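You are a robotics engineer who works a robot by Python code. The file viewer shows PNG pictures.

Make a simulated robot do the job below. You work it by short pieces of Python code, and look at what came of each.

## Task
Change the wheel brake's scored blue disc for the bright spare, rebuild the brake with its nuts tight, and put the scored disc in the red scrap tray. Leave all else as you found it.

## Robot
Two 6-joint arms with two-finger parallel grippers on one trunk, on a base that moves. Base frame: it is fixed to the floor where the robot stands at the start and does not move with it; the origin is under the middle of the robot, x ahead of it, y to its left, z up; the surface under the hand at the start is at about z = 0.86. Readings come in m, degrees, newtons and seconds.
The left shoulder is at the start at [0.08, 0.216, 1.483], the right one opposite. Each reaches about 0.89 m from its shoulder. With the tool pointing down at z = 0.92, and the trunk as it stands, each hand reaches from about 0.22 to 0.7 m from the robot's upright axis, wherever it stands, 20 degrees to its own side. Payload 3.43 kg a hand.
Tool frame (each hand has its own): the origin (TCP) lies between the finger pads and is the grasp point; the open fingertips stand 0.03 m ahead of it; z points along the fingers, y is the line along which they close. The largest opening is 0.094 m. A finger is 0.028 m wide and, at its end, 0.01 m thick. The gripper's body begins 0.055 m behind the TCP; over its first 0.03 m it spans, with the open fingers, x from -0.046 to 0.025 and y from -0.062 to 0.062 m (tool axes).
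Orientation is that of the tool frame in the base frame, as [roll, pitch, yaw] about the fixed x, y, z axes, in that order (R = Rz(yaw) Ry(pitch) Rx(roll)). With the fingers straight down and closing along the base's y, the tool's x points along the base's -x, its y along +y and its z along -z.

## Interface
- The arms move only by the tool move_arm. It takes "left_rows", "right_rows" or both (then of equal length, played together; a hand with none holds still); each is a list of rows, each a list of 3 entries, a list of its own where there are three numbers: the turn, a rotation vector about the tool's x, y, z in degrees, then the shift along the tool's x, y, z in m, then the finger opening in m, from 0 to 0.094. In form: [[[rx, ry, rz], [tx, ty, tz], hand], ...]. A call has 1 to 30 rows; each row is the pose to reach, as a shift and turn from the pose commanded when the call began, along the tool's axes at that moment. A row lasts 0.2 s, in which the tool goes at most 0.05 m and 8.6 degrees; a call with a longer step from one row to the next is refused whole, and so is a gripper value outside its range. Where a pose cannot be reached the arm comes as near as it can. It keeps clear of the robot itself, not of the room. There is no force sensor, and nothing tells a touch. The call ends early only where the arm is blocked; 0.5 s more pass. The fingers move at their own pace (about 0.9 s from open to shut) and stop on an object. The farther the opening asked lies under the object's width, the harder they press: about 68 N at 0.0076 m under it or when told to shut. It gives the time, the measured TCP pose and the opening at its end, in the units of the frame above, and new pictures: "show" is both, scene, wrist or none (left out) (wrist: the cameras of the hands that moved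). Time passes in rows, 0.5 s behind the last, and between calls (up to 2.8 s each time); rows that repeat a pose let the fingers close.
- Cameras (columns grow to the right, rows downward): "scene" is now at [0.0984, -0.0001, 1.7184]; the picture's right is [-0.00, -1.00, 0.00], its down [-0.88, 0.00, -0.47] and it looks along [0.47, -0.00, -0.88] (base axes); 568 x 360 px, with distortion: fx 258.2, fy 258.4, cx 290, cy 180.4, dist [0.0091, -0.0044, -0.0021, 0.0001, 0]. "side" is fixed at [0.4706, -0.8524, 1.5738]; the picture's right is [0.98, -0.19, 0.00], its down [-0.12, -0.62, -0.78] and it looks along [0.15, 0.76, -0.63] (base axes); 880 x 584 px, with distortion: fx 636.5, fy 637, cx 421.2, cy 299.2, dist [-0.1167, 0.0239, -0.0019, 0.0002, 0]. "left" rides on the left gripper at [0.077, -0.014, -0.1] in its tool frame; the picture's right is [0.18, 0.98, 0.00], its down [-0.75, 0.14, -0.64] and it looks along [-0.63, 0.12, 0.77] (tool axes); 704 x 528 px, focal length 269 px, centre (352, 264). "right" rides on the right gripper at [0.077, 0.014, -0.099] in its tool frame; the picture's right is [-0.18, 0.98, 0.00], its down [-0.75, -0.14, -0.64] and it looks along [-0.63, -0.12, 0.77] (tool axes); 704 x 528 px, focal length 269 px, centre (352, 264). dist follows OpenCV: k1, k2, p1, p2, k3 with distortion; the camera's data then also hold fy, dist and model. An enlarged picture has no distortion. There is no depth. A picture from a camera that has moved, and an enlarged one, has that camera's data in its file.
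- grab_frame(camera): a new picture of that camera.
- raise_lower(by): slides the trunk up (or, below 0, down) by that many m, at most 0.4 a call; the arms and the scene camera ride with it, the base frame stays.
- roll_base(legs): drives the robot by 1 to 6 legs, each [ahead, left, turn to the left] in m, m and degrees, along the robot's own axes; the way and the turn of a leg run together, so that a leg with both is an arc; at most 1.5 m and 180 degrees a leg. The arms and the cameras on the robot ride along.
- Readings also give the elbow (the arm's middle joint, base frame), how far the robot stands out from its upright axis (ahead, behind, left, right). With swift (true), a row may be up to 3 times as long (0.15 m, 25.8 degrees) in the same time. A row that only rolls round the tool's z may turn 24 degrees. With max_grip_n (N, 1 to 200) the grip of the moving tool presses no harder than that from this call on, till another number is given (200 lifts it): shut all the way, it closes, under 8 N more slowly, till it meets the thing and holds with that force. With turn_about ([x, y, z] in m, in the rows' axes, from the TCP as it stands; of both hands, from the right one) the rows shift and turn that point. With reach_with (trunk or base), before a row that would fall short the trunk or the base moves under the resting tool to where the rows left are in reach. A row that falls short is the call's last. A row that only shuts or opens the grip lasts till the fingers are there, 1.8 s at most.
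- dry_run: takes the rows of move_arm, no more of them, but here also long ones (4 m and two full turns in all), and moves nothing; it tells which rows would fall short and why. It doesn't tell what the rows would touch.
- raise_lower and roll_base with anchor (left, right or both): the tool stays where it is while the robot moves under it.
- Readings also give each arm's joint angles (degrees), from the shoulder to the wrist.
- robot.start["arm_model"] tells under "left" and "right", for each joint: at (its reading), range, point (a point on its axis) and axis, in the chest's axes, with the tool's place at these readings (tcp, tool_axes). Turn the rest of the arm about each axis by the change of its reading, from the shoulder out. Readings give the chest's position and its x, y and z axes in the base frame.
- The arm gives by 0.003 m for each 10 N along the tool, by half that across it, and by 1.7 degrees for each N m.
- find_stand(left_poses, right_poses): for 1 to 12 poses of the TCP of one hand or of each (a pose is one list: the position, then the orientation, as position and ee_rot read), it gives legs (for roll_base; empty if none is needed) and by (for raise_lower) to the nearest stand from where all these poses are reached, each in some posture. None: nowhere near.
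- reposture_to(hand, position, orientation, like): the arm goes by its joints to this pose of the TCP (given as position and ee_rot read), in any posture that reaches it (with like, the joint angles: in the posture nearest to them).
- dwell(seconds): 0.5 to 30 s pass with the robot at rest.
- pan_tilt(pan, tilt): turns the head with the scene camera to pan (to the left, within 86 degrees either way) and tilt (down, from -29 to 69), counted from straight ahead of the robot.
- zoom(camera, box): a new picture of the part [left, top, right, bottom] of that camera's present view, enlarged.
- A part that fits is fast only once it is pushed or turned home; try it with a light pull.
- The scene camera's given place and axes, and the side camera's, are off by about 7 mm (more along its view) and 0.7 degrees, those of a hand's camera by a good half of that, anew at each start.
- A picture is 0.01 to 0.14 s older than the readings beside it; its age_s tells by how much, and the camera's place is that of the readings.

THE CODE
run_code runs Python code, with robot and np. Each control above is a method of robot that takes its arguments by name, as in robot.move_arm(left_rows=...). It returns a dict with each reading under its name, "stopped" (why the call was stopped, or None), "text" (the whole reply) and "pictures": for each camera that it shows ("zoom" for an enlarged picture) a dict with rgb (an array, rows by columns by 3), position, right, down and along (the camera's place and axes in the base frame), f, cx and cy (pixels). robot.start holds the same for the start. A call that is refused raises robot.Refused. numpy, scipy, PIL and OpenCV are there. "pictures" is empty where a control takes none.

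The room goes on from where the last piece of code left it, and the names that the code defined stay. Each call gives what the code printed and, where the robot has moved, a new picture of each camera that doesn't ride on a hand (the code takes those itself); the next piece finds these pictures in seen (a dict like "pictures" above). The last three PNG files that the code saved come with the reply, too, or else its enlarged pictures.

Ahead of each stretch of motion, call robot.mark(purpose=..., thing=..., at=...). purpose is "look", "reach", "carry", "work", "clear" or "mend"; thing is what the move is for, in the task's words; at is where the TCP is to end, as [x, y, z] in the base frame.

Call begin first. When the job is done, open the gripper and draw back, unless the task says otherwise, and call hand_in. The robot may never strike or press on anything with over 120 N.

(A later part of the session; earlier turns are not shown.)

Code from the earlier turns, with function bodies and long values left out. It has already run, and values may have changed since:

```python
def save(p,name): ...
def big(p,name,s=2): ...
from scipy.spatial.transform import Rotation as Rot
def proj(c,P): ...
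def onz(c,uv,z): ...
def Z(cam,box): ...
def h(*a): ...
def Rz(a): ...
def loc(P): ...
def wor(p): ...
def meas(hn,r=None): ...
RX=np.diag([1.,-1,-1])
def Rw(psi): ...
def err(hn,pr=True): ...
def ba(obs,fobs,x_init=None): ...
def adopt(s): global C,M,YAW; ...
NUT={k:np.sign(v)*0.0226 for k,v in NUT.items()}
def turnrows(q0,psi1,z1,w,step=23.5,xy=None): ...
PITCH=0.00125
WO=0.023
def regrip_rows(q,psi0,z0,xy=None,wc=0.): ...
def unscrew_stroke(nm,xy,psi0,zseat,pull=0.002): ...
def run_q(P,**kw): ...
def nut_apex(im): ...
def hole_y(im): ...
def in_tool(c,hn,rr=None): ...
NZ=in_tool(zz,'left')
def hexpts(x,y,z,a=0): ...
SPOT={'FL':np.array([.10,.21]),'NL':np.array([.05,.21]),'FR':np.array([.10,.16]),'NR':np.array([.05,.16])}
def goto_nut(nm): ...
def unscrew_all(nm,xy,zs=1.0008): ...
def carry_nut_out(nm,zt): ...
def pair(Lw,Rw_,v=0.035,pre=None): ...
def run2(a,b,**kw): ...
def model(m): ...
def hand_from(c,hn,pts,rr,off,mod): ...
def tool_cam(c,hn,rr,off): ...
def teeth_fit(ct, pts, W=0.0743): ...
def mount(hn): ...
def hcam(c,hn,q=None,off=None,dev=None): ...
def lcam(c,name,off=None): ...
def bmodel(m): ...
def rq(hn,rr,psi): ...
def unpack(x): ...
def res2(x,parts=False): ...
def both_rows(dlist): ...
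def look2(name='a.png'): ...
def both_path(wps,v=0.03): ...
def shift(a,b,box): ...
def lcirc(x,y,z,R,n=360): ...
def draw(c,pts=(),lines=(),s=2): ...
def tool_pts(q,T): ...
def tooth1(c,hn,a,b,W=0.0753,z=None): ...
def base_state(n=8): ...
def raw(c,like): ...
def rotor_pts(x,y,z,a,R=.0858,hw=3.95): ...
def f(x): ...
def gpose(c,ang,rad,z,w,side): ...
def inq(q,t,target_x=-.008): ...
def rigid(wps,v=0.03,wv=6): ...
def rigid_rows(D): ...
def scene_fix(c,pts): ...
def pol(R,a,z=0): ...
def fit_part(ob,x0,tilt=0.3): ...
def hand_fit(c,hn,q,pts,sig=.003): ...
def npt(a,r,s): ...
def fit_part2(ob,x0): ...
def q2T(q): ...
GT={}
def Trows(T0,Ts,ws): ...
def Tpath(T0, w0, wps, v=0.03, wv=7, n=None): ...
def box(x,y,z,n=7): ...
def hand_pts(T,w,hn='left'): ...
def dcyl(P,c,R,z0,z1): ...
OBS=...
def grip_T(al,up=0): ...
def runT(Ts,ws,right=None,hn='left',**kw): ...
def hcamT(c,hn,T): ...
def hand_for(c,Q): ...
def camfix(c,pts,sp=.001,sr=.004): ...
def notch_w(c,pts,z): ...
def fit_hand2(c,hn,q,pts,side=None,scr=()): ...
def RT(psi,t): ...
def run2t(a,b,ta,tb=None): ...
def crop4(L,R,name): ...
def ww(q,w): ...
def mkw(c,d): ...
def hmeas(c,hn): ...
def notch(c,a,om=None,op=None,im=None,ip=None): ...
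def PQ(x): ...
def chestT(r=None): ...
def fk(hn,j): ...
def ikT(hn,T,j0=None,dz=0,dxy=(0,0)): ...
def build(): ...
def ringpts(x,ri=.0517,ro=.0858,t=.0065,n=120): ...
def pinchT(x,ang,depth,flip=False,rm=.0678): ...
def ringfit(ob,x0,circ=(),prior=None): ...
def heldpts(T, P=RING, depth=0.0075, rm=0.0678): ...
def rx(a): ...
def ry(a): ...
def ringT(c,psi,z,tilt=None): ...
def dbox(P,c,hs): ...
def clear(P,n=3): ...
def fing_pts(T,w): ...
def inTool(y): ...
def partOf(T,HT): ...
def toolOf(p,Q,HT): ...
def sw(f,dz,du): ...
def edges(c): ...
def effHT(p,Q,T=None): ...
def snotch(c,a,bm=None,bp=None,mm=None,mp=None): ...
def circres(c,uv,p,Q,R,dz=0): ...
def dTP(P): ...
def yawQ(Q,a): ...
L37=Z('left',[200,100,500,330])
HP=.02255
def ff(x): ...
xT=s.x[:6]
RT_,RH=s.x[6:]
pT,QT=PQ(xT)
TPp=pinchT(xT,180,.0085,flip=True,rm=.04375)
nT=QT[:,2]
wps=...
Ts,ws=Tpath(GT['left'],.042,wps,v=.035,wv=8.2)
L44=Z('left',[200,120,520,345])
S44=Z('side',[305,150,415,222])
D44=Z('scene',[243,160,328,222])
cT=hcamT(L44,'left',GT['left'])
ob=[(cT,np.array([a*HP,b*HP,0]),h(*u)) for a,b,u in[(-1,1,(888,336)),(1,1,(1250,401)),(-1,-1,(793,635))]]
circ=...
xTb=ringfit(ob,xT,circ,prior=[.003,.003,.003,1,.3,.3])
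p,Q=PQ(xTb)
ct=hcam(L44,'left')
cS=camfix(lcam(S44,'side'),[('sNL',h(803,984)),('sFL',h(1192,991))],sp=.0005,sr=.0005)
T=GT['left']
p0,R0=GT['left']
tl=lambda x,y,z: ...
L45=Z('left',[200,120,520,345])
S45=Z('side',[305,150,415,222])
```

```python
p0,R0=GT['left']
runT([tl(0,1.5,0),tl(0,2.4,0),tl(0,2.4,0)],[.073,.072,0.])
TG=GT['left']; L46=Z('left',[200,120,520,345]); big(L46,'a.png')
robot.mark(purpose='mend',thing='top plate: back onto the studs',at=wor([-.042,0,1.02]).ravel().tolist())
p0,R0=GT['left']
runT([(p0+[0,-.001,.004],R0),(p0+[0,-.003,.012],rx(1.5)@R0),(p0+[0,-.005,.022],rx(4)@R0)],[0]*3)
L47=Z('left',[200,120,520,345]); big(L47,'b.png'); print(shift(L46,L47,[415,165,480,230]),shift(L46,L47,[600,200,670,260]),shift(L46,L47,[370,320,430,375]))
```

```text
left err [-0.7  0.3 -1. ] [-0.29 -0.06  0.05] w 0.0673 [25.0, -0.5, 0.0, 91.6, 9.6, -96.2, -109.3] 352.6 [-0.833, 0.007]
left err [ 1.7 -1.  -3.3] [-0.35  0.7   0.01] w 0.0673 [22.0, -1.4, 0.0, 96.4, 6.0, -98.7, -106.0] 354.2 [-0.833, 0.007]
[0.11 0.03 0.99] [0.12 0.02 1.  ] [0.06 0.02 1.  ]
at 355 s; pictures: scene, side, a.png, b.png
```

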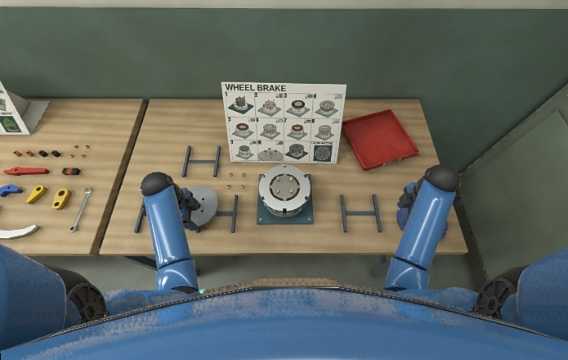

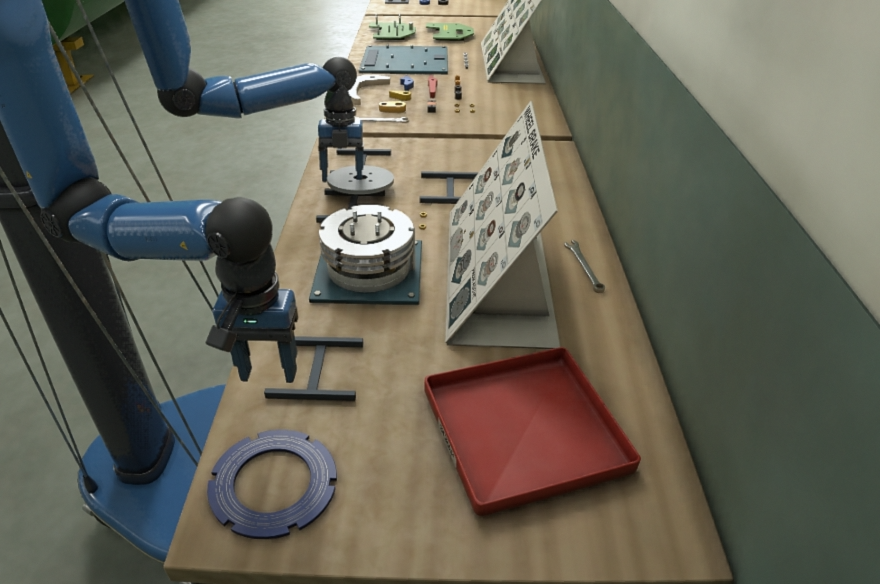

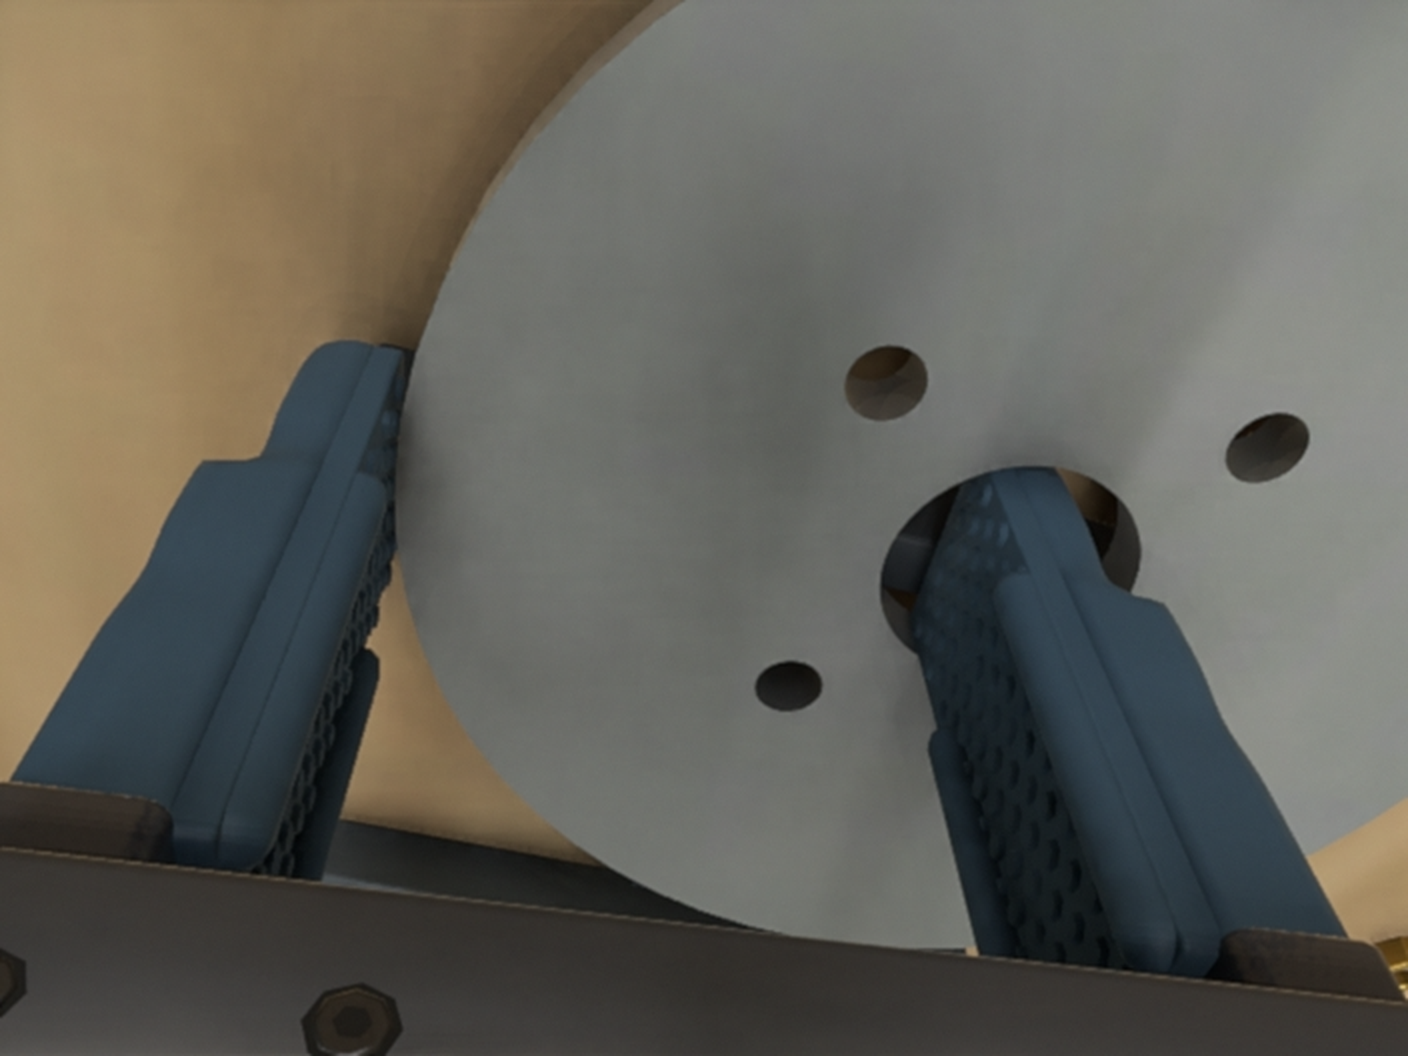

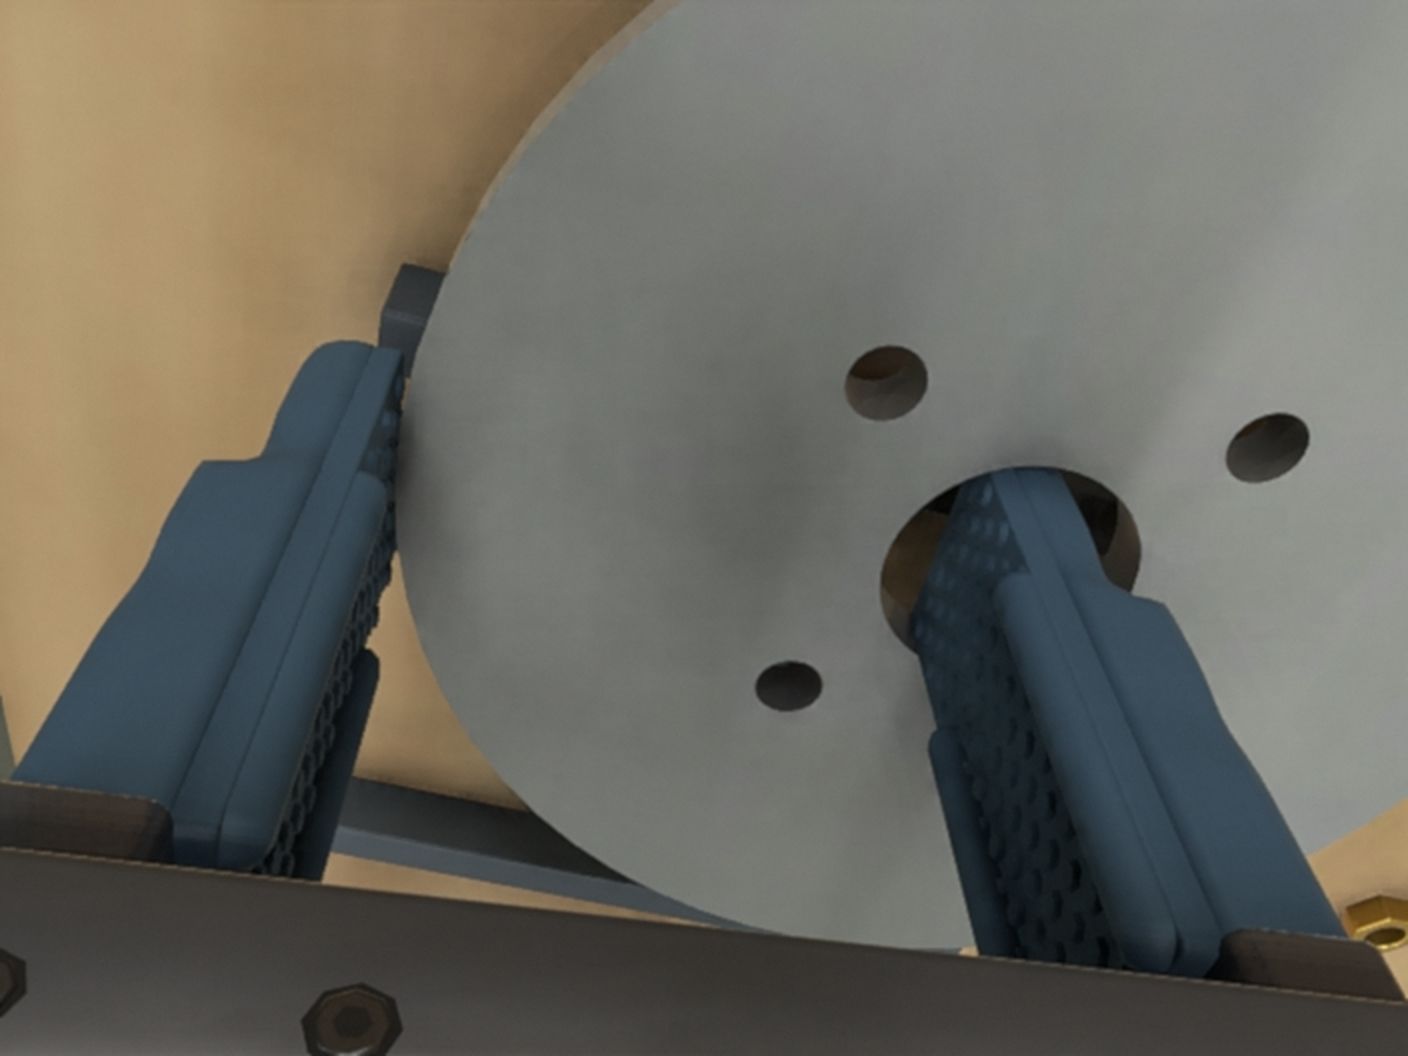

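```python
Tid2=(np.array([-.042,0,0.]),Rz(90)@RX)
c47=hcamT(L47,'left',Tid2)
ob=[(c47,np.array([a*HP,b*HP,0]),h(*u)) for a,b,u in[(-1,1,(886.5,383)),(1,1,(1267.5,447.5)),(-1,-1,(789,686))]]
circ=[(c47,h(*u),RT_,0) for u in[(397,500),(430,315),(540,135),(425,650),(530,808),(700,917),(900,948),(1380,820)]]+[(c47,h(*u),RH,0) for u in[(1035,466),(1141,550),(880,585),(912,648)]]
y47=ringfit(ob,[0,0,-.0215,0,0,0],circ,prior=[.003,.003,.003,1,.5,.5])
p,Q=PQ(y47); HT=effHT(p,Q,Tid2)
PD=np.array([pol(r,a,-z) for a in np.linspace(0,360,180,endpoint=False) for r in np.linspace(.016,.076,14) for z in(0,.010)])
keys=[(np.array([-.035,.27,.95]),rx(-2)@Rz(4)),(np.array([-.015,.17,.998]),Rz(2)),(np.array([-.004,.08,1.007]),Rz(.5)),(np.array([0,.012,1.005]),Rz(0)),(np.array([.0003,.0003,.9995]),Rz(0))]
Ts,ws=Tpath(GT['left'],0,[toolOf(p,Q,HT)+(0,) for p,Q in keys],v=.028)
ok=True
for T in Ts:
    p,Q=partOf(T,HT); P=p+PD@Q.T; j=ikT('left',T); c=clear(P,1); print(T[0].round(3),j[[5,6]],c); ok&=j[5]>-113.5 and c[0][1]>6
if ok:
    runT(Ts,ws)
    L48=Z('left',[280,120,520,345]); big(L48,'b.png')
    S48=Z('side',[310,185,430,270]); big(S48,'c.png')
    D48=Z('scene',[243,155,328,217]); save(D48,'a.png')
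```

```text
mm [  0.1  -0.1 -22.9] deg [ 0.15  0.09 -0.74] res [ 0.6  0.1 -0.7  0.3  1.   0.1 -0.4  0.6 -0.8 -0.6  0.1  2.5 -1.7  0.5 -0.5  0.   0.7 -0.7  0.  -0.  -0.5  0.2  0.2 -1.5]
[-0.085  0.3    0.94 ] [-100.  -104.4] [('barL', 30.2)]
[-0.081  0.283  0.96 ] [-102.9 -100.9] [('barL', 49.7)]
[-0.076  0.264  0.977] [-105.6  -97.4] [('barL', 66.6)]
[-0.071  0.242  0.991] [-108.   -93.9] [('barL', 81.3)]
[-0.066  0.219  1.004] [-110.1  -90.2] [('R3', 61.8)]
[-0.061  0.195  1.014] [-111.9  -86.6] [('R3', 42.9)]
[-0.057  0.17   1.021] [-113.   -82.9] [('R3', 31.8)]
[-0.053  0.144  1.025] [-113.5  -79.3] [('R3', 34.2)]
[-0.05   0.118  1.028] [-113.8  -75.8] [('stud2', 21.3)]
[-0.047  0.092  1.03 ] [-113.8  -72.4] [('stud0', 14.6)]
[-0.045  0.065  1.03 ] [-113.4  -69. ] [('stud2', 14.7)]
[-0.043  0.039  1.03 ] [-112.8  -65.8] [('stud3', 14.2)]
[-0.042  0.012  1.028] [-112.   -62.6] [('stud3', 12.8)]
[-0.042  0.001  1.023] [-110.7  -61.2] [('stud0', 7.3)]
at 355 s; pictures: none, as the robot has not moved
```

```python
keys=[(np.array([-.025,.27,.945]),rx(-2)@Rz(4)),(np.array([.012,.17,.99]),Rz(2)),(np.array([.016,.085,1.003]),Rz(.5)),(np.array([.003,.014,1.003]),Rz(0)),(np.array([.0003,.0003,.9995]),Rz(0))]
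Ts,ws=Tpath(GT['left'],0,[toolOf(p,Q,HT)+(0,) for p,Q in keys],v=.028)
ok=True
for T in Ts:
    p,Q=partOf(T,HT); P=p+PD@Q.T; j=ikT('left',T); c=clear(P,1); print(T[0].round(3),j[[5,6]],c); ok&=j[5]>-113 and c[0][1]>6
if ok:
    runT(Ts,ws)
    L48=Z('left',[280,120,520,345]); big(L48,'b.png')
    S48=Z('side',[310,185,430,270]); big(S48,'c.png')
    D48=Z('scene',[243,155,328,217]); save(D48,'a.png')
```

```text
[-0.083  0.299  0.939] [ -99.8 -104.2] [('barL', 29.2)]
[-0.074  0.282  0.957] [-102.3 -100.5] [('barL', 46.9)]
[-0.064  0.263  0.972] [-104.6  -96.9] [('barL', 62.0)]
[-0.054  0.241  0.985] [-106.5  -93.4] [('barL', 74.8)]
[-0.044  0.219  0.996] [-108.2  -90.1] [('R3', 59.4)]
[-0.035  0.196  1.005] [-109.6  -86.7] [('R3', 38.5)]
[-0.03   0.171  1.013] [-110.8  -83.3] [('R3', 24.3)]
[-0.028  0.145  1.019] [-111.6  -80. ] [('R3', 27.7)]
[-0.027  0.119  1.024] [-112.2  -76.7] [('stud0', 18.6)]
[-0.026  0.092  1.026] [-112.3  -73.4] [('stud0', 10.7)]
[-0.027  0.065  1.026] [-112.  -70.] [('stud2', 10.8)]
[-0.033  0.039  1.026] [-111.8  -66.4] [('stud3', 10.8)]
[-0.039  0.013  1.026] [-111.5  -62.9] [('stud0', 10.8)]
[-0.042  0.001  1.023] [-110.7  -61.2] [('stud0', 7.3)]
left err [ 0.2 -1.3 -4.8] [-0.01  0.66  0.24] w 0.0672 [-28.8, 11.6, 0.0, 97.8, 0.8, -110.4, -60.7] 359.8 [-0.833, 0.007]
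at 362 s; pictures: scene, side, b.png, c.png, a.png
```

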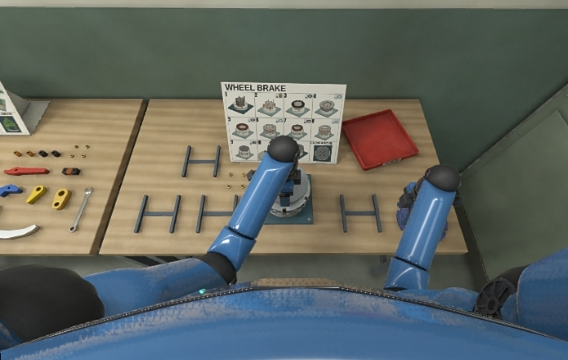

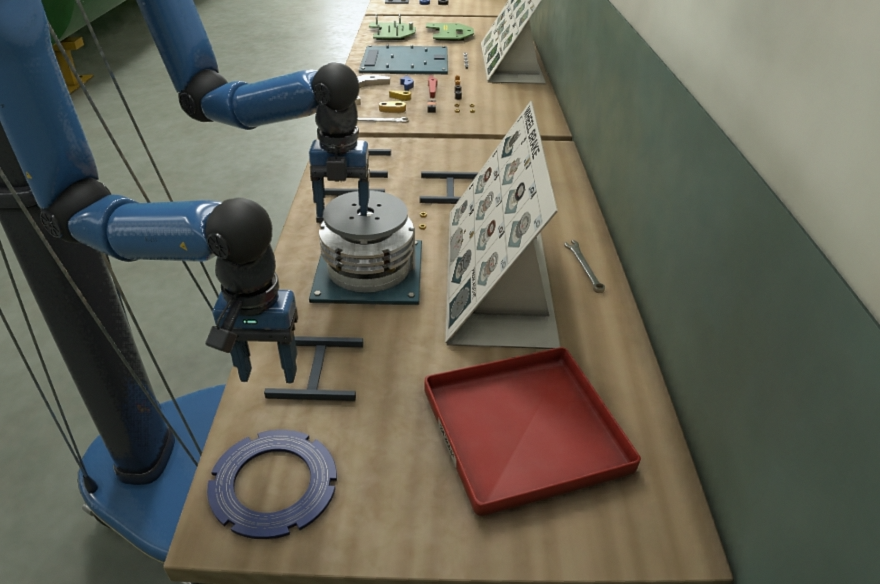

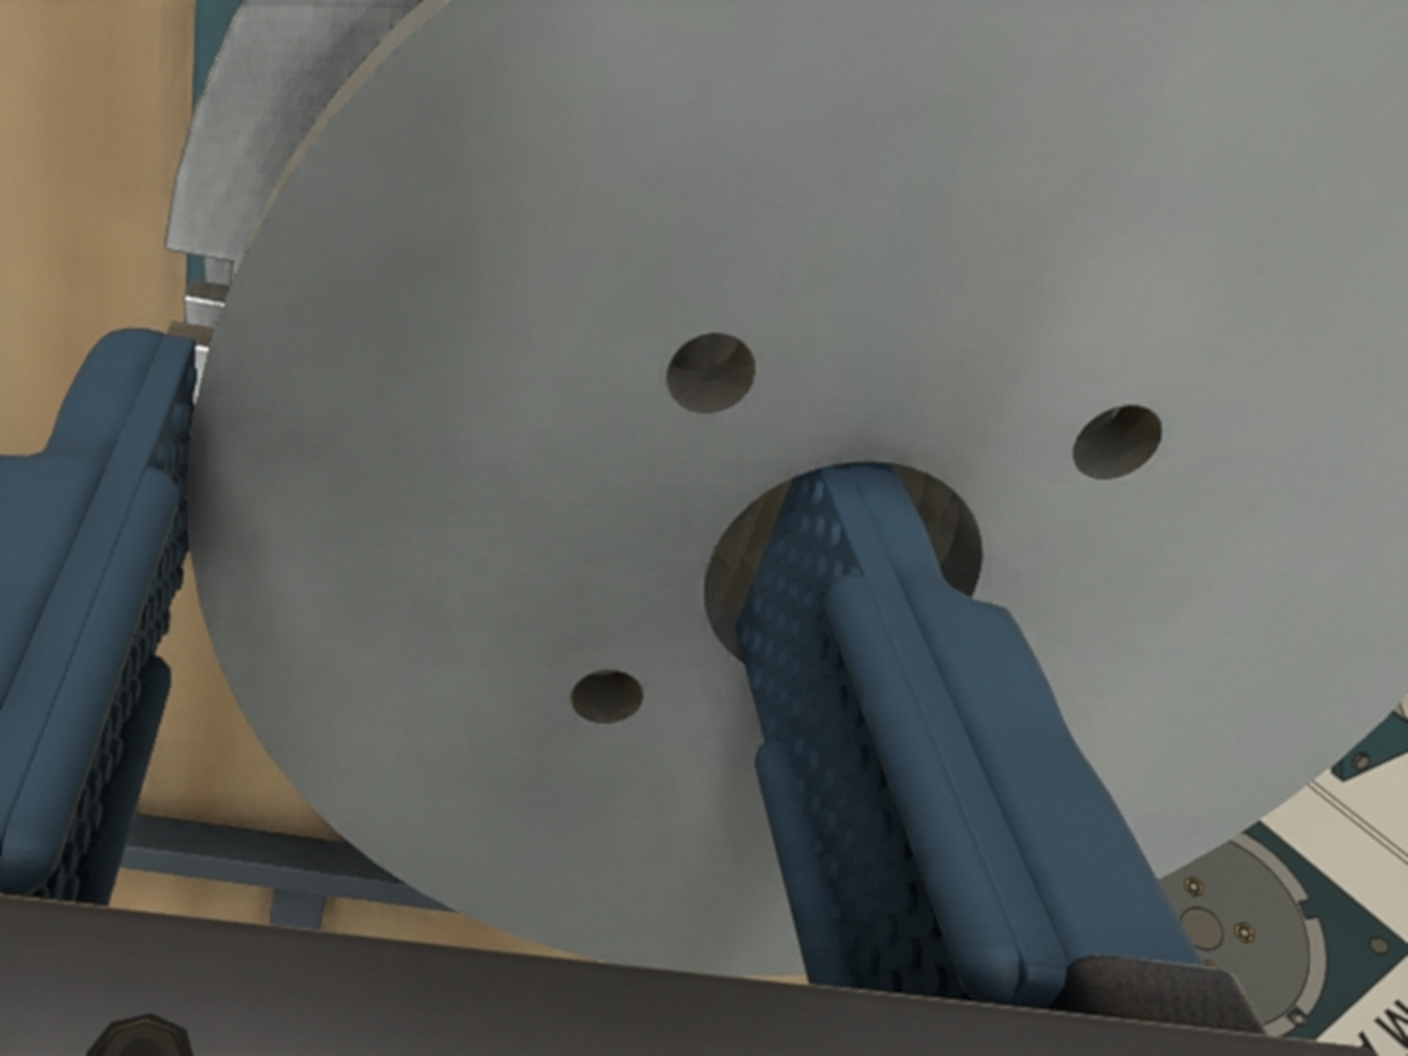

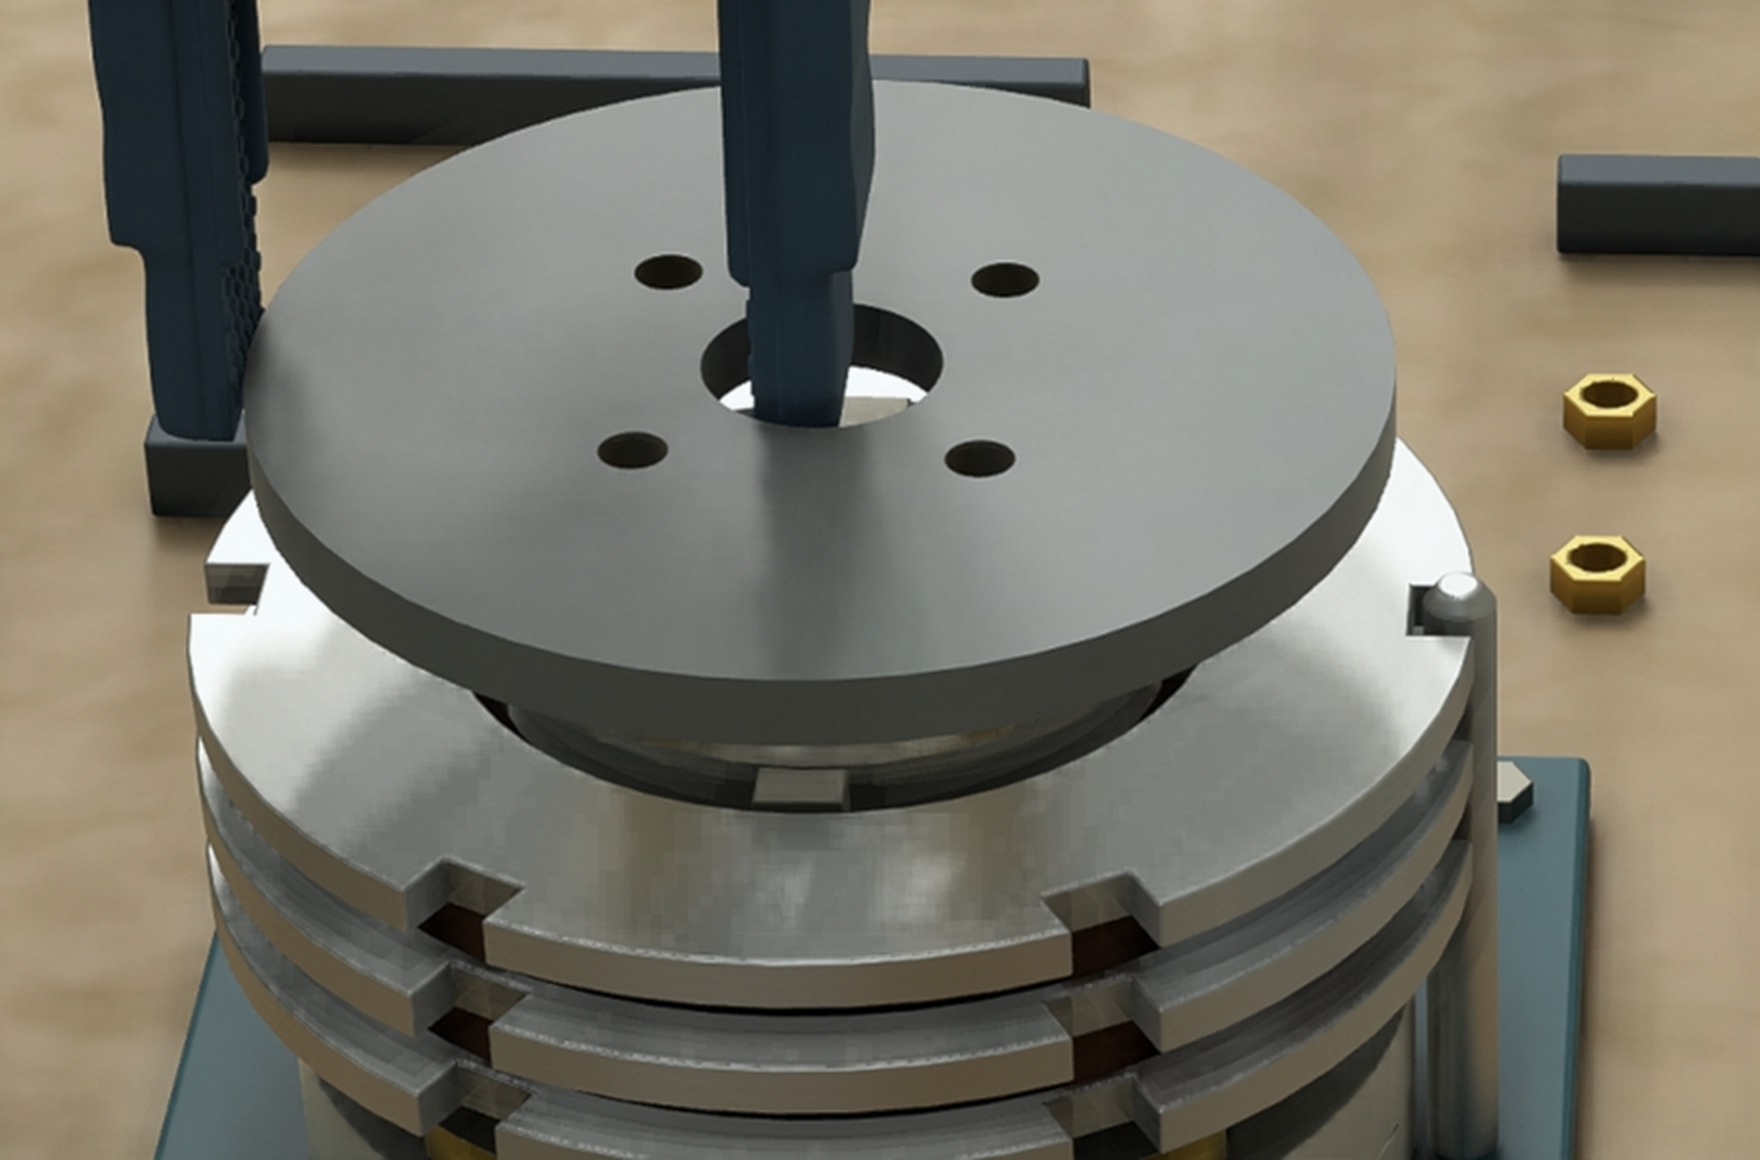

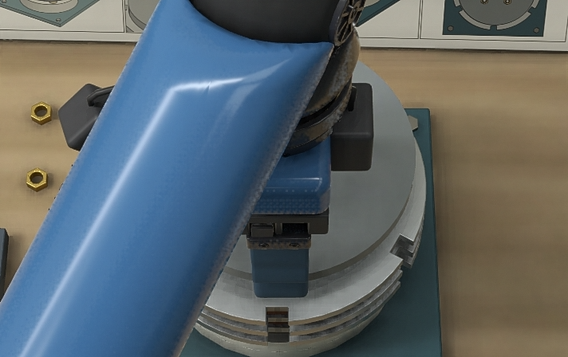

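```python
big(D48,'a.png')
L49=Z('left',[230,0,590,270]); big(L49,'b.png')
```

```text
at 364 s; pictures: a.png, b.png
```

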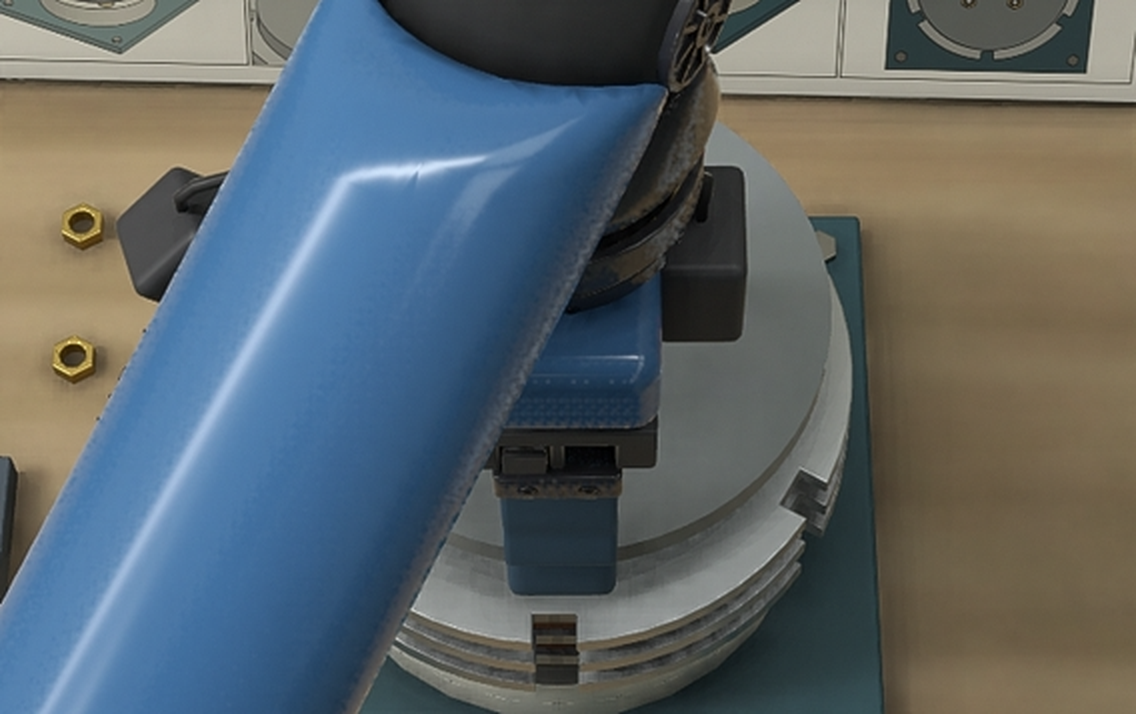

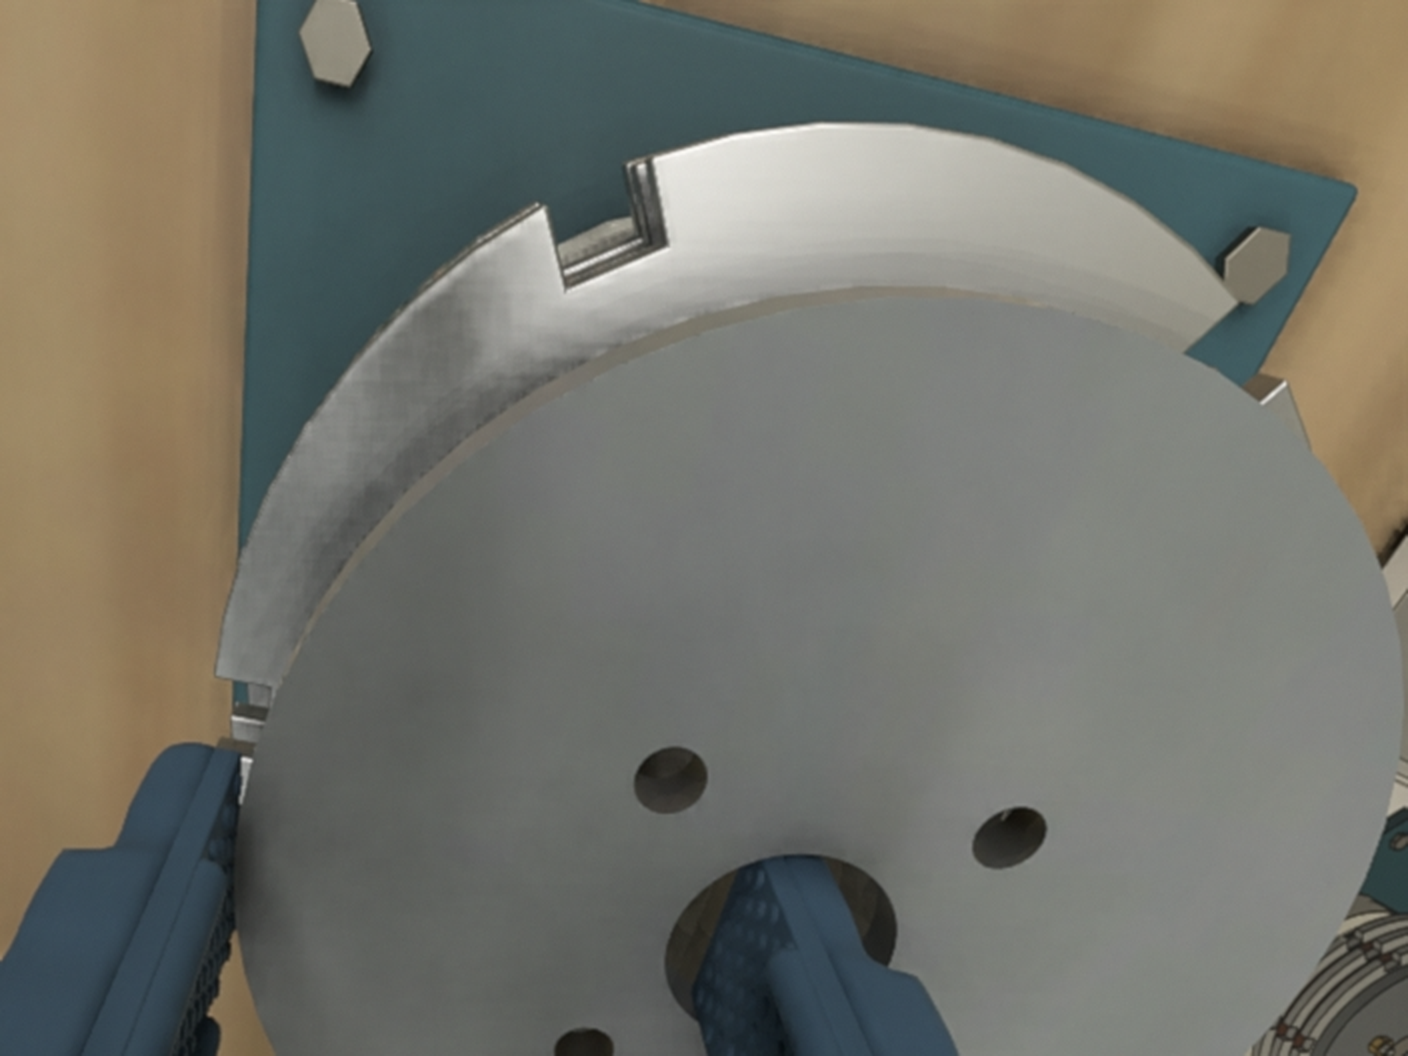

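```python
cD=scene_fix(D44,[('sFL',h(479,201)),('sFR',h(635,201)),('sNL',h(477,341)),('sNR',h(636,341)),('bNL',h(279,681)),('bNR',h(840,679)),('pin',h(558,52))])
ob=notch(cD,0,(580,56),(536,56))+notch(cD,60,(319,165),(295,197),(344,176),(321,208))+notch(cD,120,(283,425),(306,463),(309,411),(330,445))+notch(cD,180,(531,583),(577,584),(531,554),(577,555))+notch(cD,240,(805,461),(828,424),(780,446),(801,411))+notch(cD,300,(818,195),(793,162),(792,207),(770,174))
xR3=ringfit(ob,[0,0,.9577,0,0,0],prior=[.003,.003,.0002,2,.1,.1]); p3,Q3=PQ(xR3)
W=lambda o:[(p3+Q3@q,uv) for c,q,uv in o]
cD=camfix(lcam(D48,'scene'),W(notch(0,180,(531,642),(577,642),(532,614),(577,615))+notch(0,240,(805,519),(828,483),(780,504),(801,469))),sp=.0015,sr=.0003)
cS=camfix(lcam(S48,'side'),W(notch(0,240,(403,891),(485,921),(443,858),(525,886))+notch(0,300,(1072,932),(1161,906),(1040,895),(1131,871))+notch(0,180,(205,563),(190,615)))+[('pin',h(1459,585))],sp=.0005,sr=.0005)
e,rv=(loc(meas('left')[0])[0]-GT['left'][0]),None
cL=camfix(hcamT(L49,'left',(GT['left'][0]+e,ry(.6)@GT['left'][1])),[('bNL',h(335,39)),('bFL',h(1257,266))]+W(notch(0,120,(654,156),(544,207),(668,245),(566,291))+notch(0,60,(1287,384),(1238,303))+notch(0,180,(216,676))),sp=.0015,sr=.003)
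ob=[(cS,np.array([a*HP,b*HP,0]),h(*u)) for a,b,u in[(-1,1,(668,271)),(1,1,(1005,280)),(-1,-1,(632,450)),(1,-1,(980,458.5))]]+[(cL,np.array([a*HP,b*HP,0]),h(*u)) for a,b,u in[(-1,1,(671,780)),(1,1,(1009.5,838))]]
circ=[(cS,h(*u),RT_,0) for u in[(1395,375),(820,680),(1100,110),(400,185),(350,560),(1280,575)]]+[(cD,h(*u),RT_,0) for u in[(831,310),(810,215),(750,145),(800,430),(720,505),(640,541),(470,539)]]+[(cL,h(*u),RT_,0) for u in[(920,297),(600,378),(350,580),(1250,393),(1403,700),(1350,915)]]
xs=ringfit(ob,[0,0,.995,0,0,0],circ,prior=[.003,.003,.003,2,1,1])
```

```text
scene shift [-0.3 -0.  -0.1] [-0.1 -0.5 -0.1 -0.8 -0.9  0.3  0.2 -0.1  0.  -0.2  0.1  0.3  0.9  1.1 -0.2 -0.  -0. ]
mm [  0.3   0.8 957.8] deg [-0.08 -0.01 -0.03] res [-1.   0.5  0.4  0.5  0.5 -0.5  1.2 -0.5 -0.1  0.1  0.1  0.2  1.3  0.1 -0.1 -1.5  1.3  0.4  1.   0.8  0.4 -0.1 -0.  -0.7  0.5  0.3 -0.  -0.3 -0.5 -1.  -1.7
  0.  -1.  -0.2 -1.1 -0.1 -1.3  0.1  0.1  0.7 -0.2  0.3 -0.3  0.8  0.1  0.3  0.4 -0.  -0.1 -0.3]
cam shift [ 0.5  0.1 -1.4] [0. 0. 0.] [ 1.   0.3  0.4  0.2  0.4  0.1  0.5 -0.9  0.3 -0.7 -1.6  0.  -0.5  0.5 -0.7  0.6]
cam shift [-0.3  0.8 -0.8] [ 0.   -0.01 -0.01] [ 2.7 -0.4 -0.1 -0.9  2.7  1.1 -0.4  2.  -2.6 -0.8 -3.  -1.1  0.2  2.6 -2.1  0.9  1.5  0.2  2.3 -1.4 -1.  -2.4]
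cam shift [ 0.3 -1.7 -0. ] [ 0.06 -0.12  0.35] [-1.1 -0.6  1.9  1.  -2.4  3.6  2.6 -0.5 -0.3  0.5  1.  -2.5 -1.5 -2.5  0.6  0.3 -0.6  0.7]
mm [  0.9  -2.2 996.1] deg [0.51 0.02 1.47] res [-0.   0.4 -0.1  1.8  0.8 -0.6  0.6  1.2  0.   4.1  0.2  2.3 -2.2 -0.4  2.5 -3.6 -0.5  6.6 -2.7 -0.9 -2.1 -0.5 -1.4 -0.5  0.9 -0.7 -1.3 -2.2 -0.6 -1.2  0.4
  0.3 -0.7  0.4  0.3  0.   1.5]
at 364 s; pictures: none, as the robot has not moved
```

```python
xs2=np.array([.0008,-.0020,.9960,.45,0,1.2])
HT=effHT(*PQ(xs2))
keys=[(np.array([.0005,-.0007,.9955]),ry(.6)@Rz(.2)),(np.array([.0003,.0003,.9945]),Rz(0)),(np.array([.0003,.0003,.9925]),Rz(0)),(np.array([.0003,.0003,.990]),Rz(0)),(np.array([.0003,.0003,.9875]),Rz(0))]
runT([toolOf(p,Q,HT) for p,Q in keys],[0]*5)
L50=Z('left',[330,160,520,300]); big(L50,'b.png')
S50=Z('side',[310,185,430,270]); big(S50,'c.png')
```

```text
left err [-0.3 -0.4 -3.4] [-0.4   0.66  0.09] w 0.0672 [-28.5, 10.2, 0.0, 98.0, 0.5, -108.2, -61.7] 367.1 [-0.833, 0.007]
at 368 s; pictures: scene, side, b.png, c.png
```

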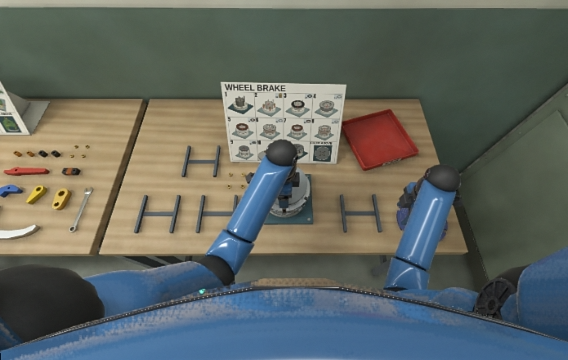

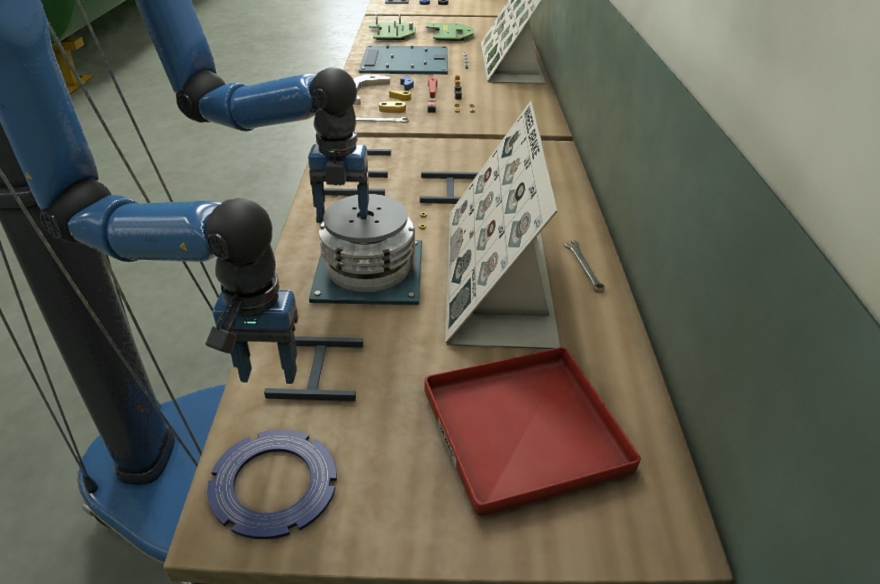

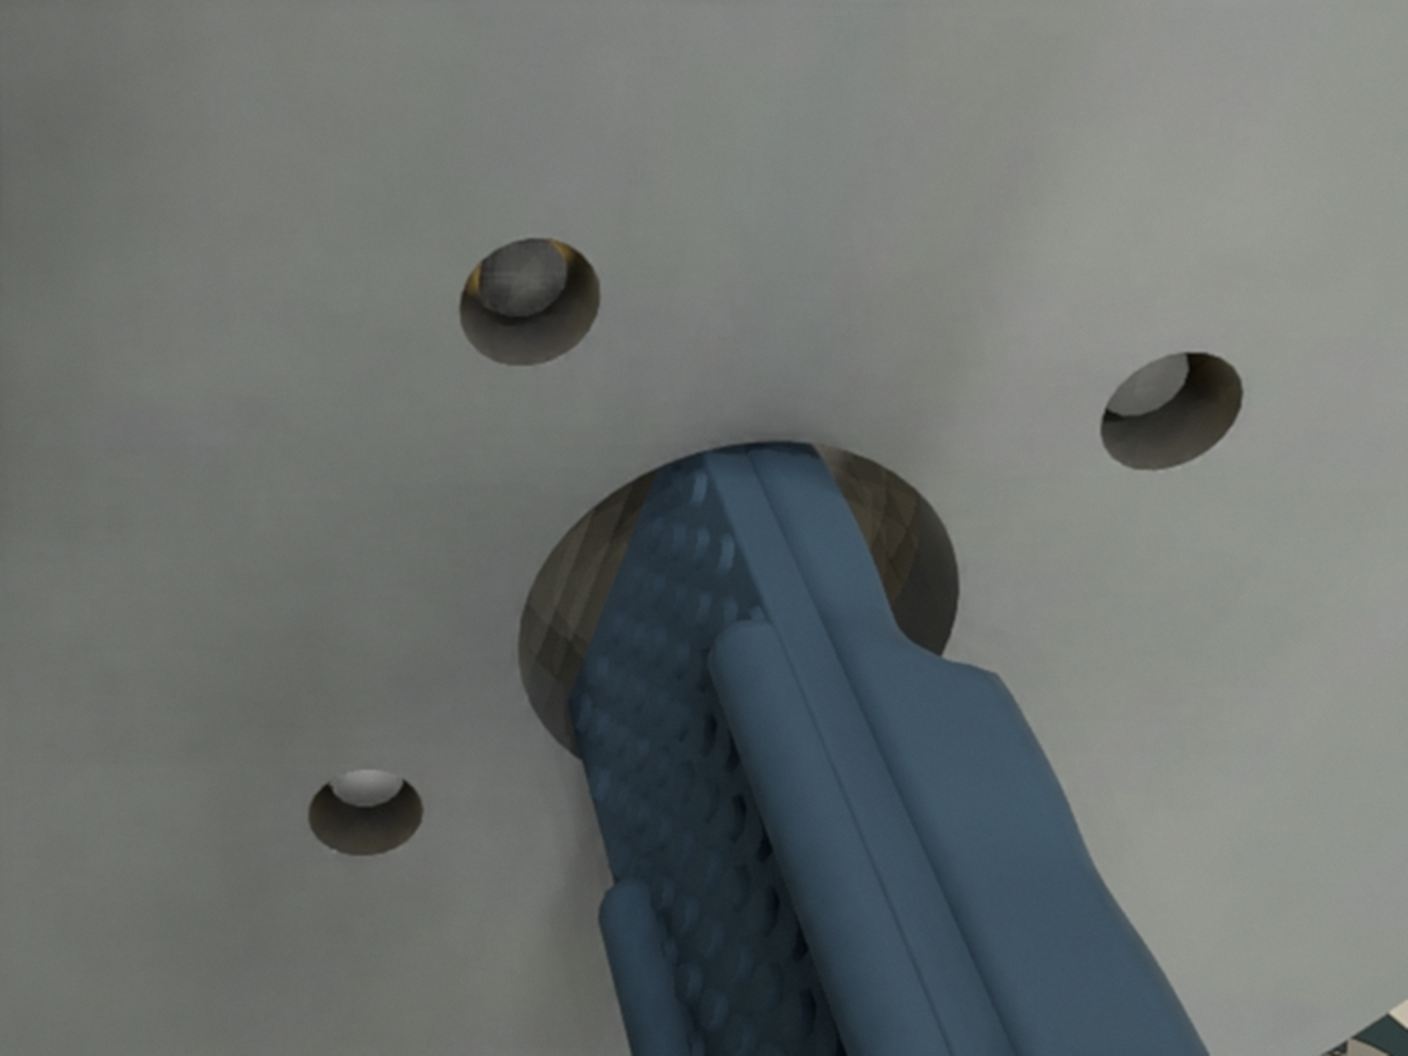

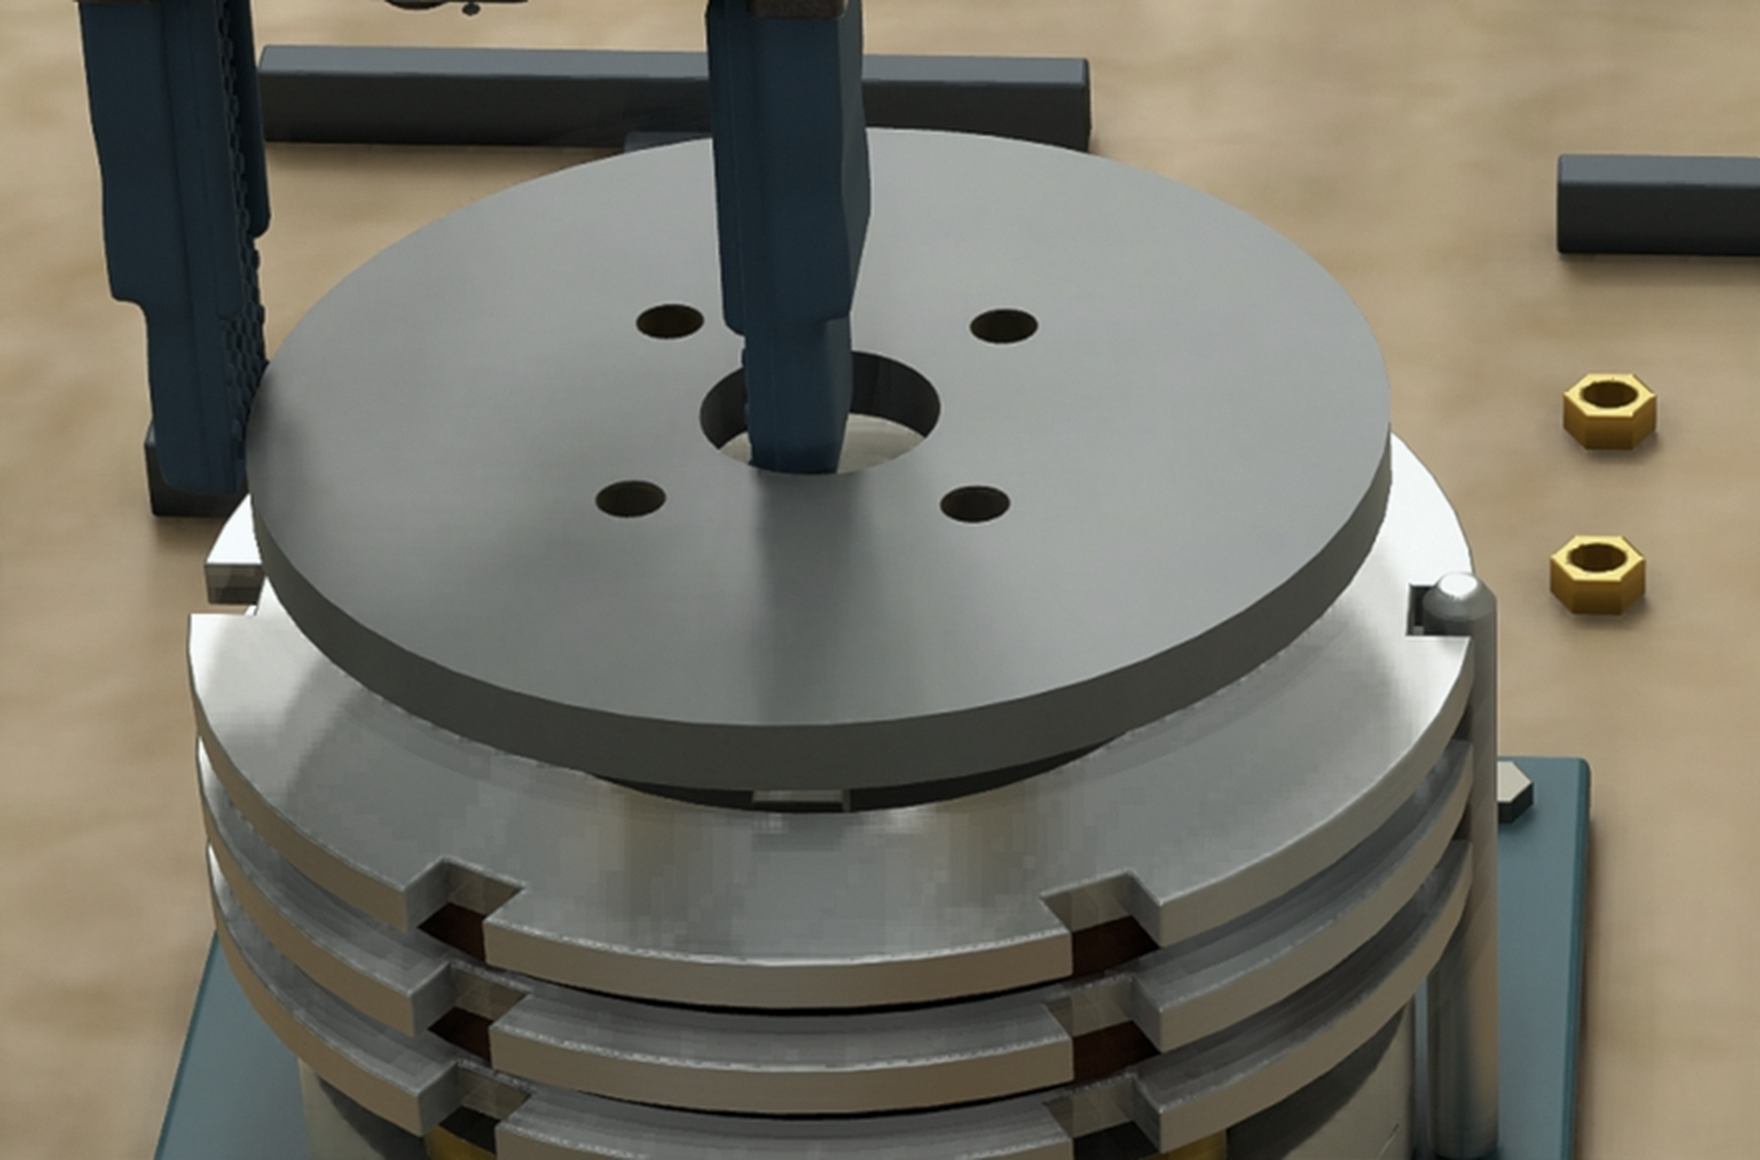

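```python
p0,R0=GT['left']
runT([(p0+[0,0,-z],R0) for z in(.002,.006,.010,.014,.0175,.0197,.0205)],[0]*7)
L51=Z('left',[330,160,520,300]); save(L51,'b.png')
S51=Z('side',[310,185,430,270]); big(S51,'c.png')
print(NUT,SPOT,WO,PITCH,NZ)
```

```text
left err [ 1.  -1.2 -1.4] [-0.5   0.66  0.09] w 0.0672 [-28.4, 10.0, 0.0, 95.1, 0.6, -105.0, -61.8] 372.0 [-0.833, 0.007]
{'FL': array([0.0226, 0.0226]), 'FR': array([ 0.0226, -0.0226]), 'NL': array([-0.0226,  0.0226]), 'NR': array([-0.0226, -0.0226])} {'FL': array([0.1 , 0.21]), 'NL': array([0.05, 0.21]), 'FR': array([0.1 , 0.16]), 'NR': array([0.05, 0.16])} 0.023 0.00125 {'position': array([ 0.0765, -0.0153, -0.0977]), 'right': array([ 0.179 ,  0.9838, -0.0035]), 'down': array([-0.7576,  0.1355, -0.6384]), 'along': array([-0.6277,  0.1169,  0.7697]), 'f': 1354.8, 'cx': 311.8, 'cy': 372.1, 'age_s': 0.031, 'rgb': array([[[134, 134, 130],
        [135, 134, 131],
        [136, 135, 132],
        ...,
        [ 93,  95,  92],
        [ 92,  95,  91],
        [ 92,  96,  91]],

       [[133, 132, 128],
        [136, 135, 131],
        [135, 134, 131],
        ...,
        [ 93,  95,  92],
        [ 93,  95,  92],
        [ 92,  95,  91]],

       [[135, 135, 131],
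        [135, 135, 131],
        [136, 136, 132],
        ...,
        [ 94,  97,  93],
        [ 94,  96,  93],
        [ 92,  95,  92]],

       ...,

       [[ 87,  92,  94],
        [ 88,  93,  95],
        [ 87,  93,  95],
        ...,
        [115, 118, 113],
        [114, 116, 112],
        [114, 115, 111]],

       [[ 88,  93,  96],
        [ 88,  93,  95],
        [ 87,  93,  95],
        ...,
        [114, 117, 112],
        [115, 117, 112],
        [114, 115, 110]],

       [[ 88,  92,  97],
        [ 89,  94,  97],
        [ 87,  92,  95],
        ...,
        [114, 116, 112],
        [114, 116, 112],
        [115, 117, 112]]], shape=(528, 704, 3), dtype=uint8)}
at 373 s; pictures: scene, side, b.png, c.png
```

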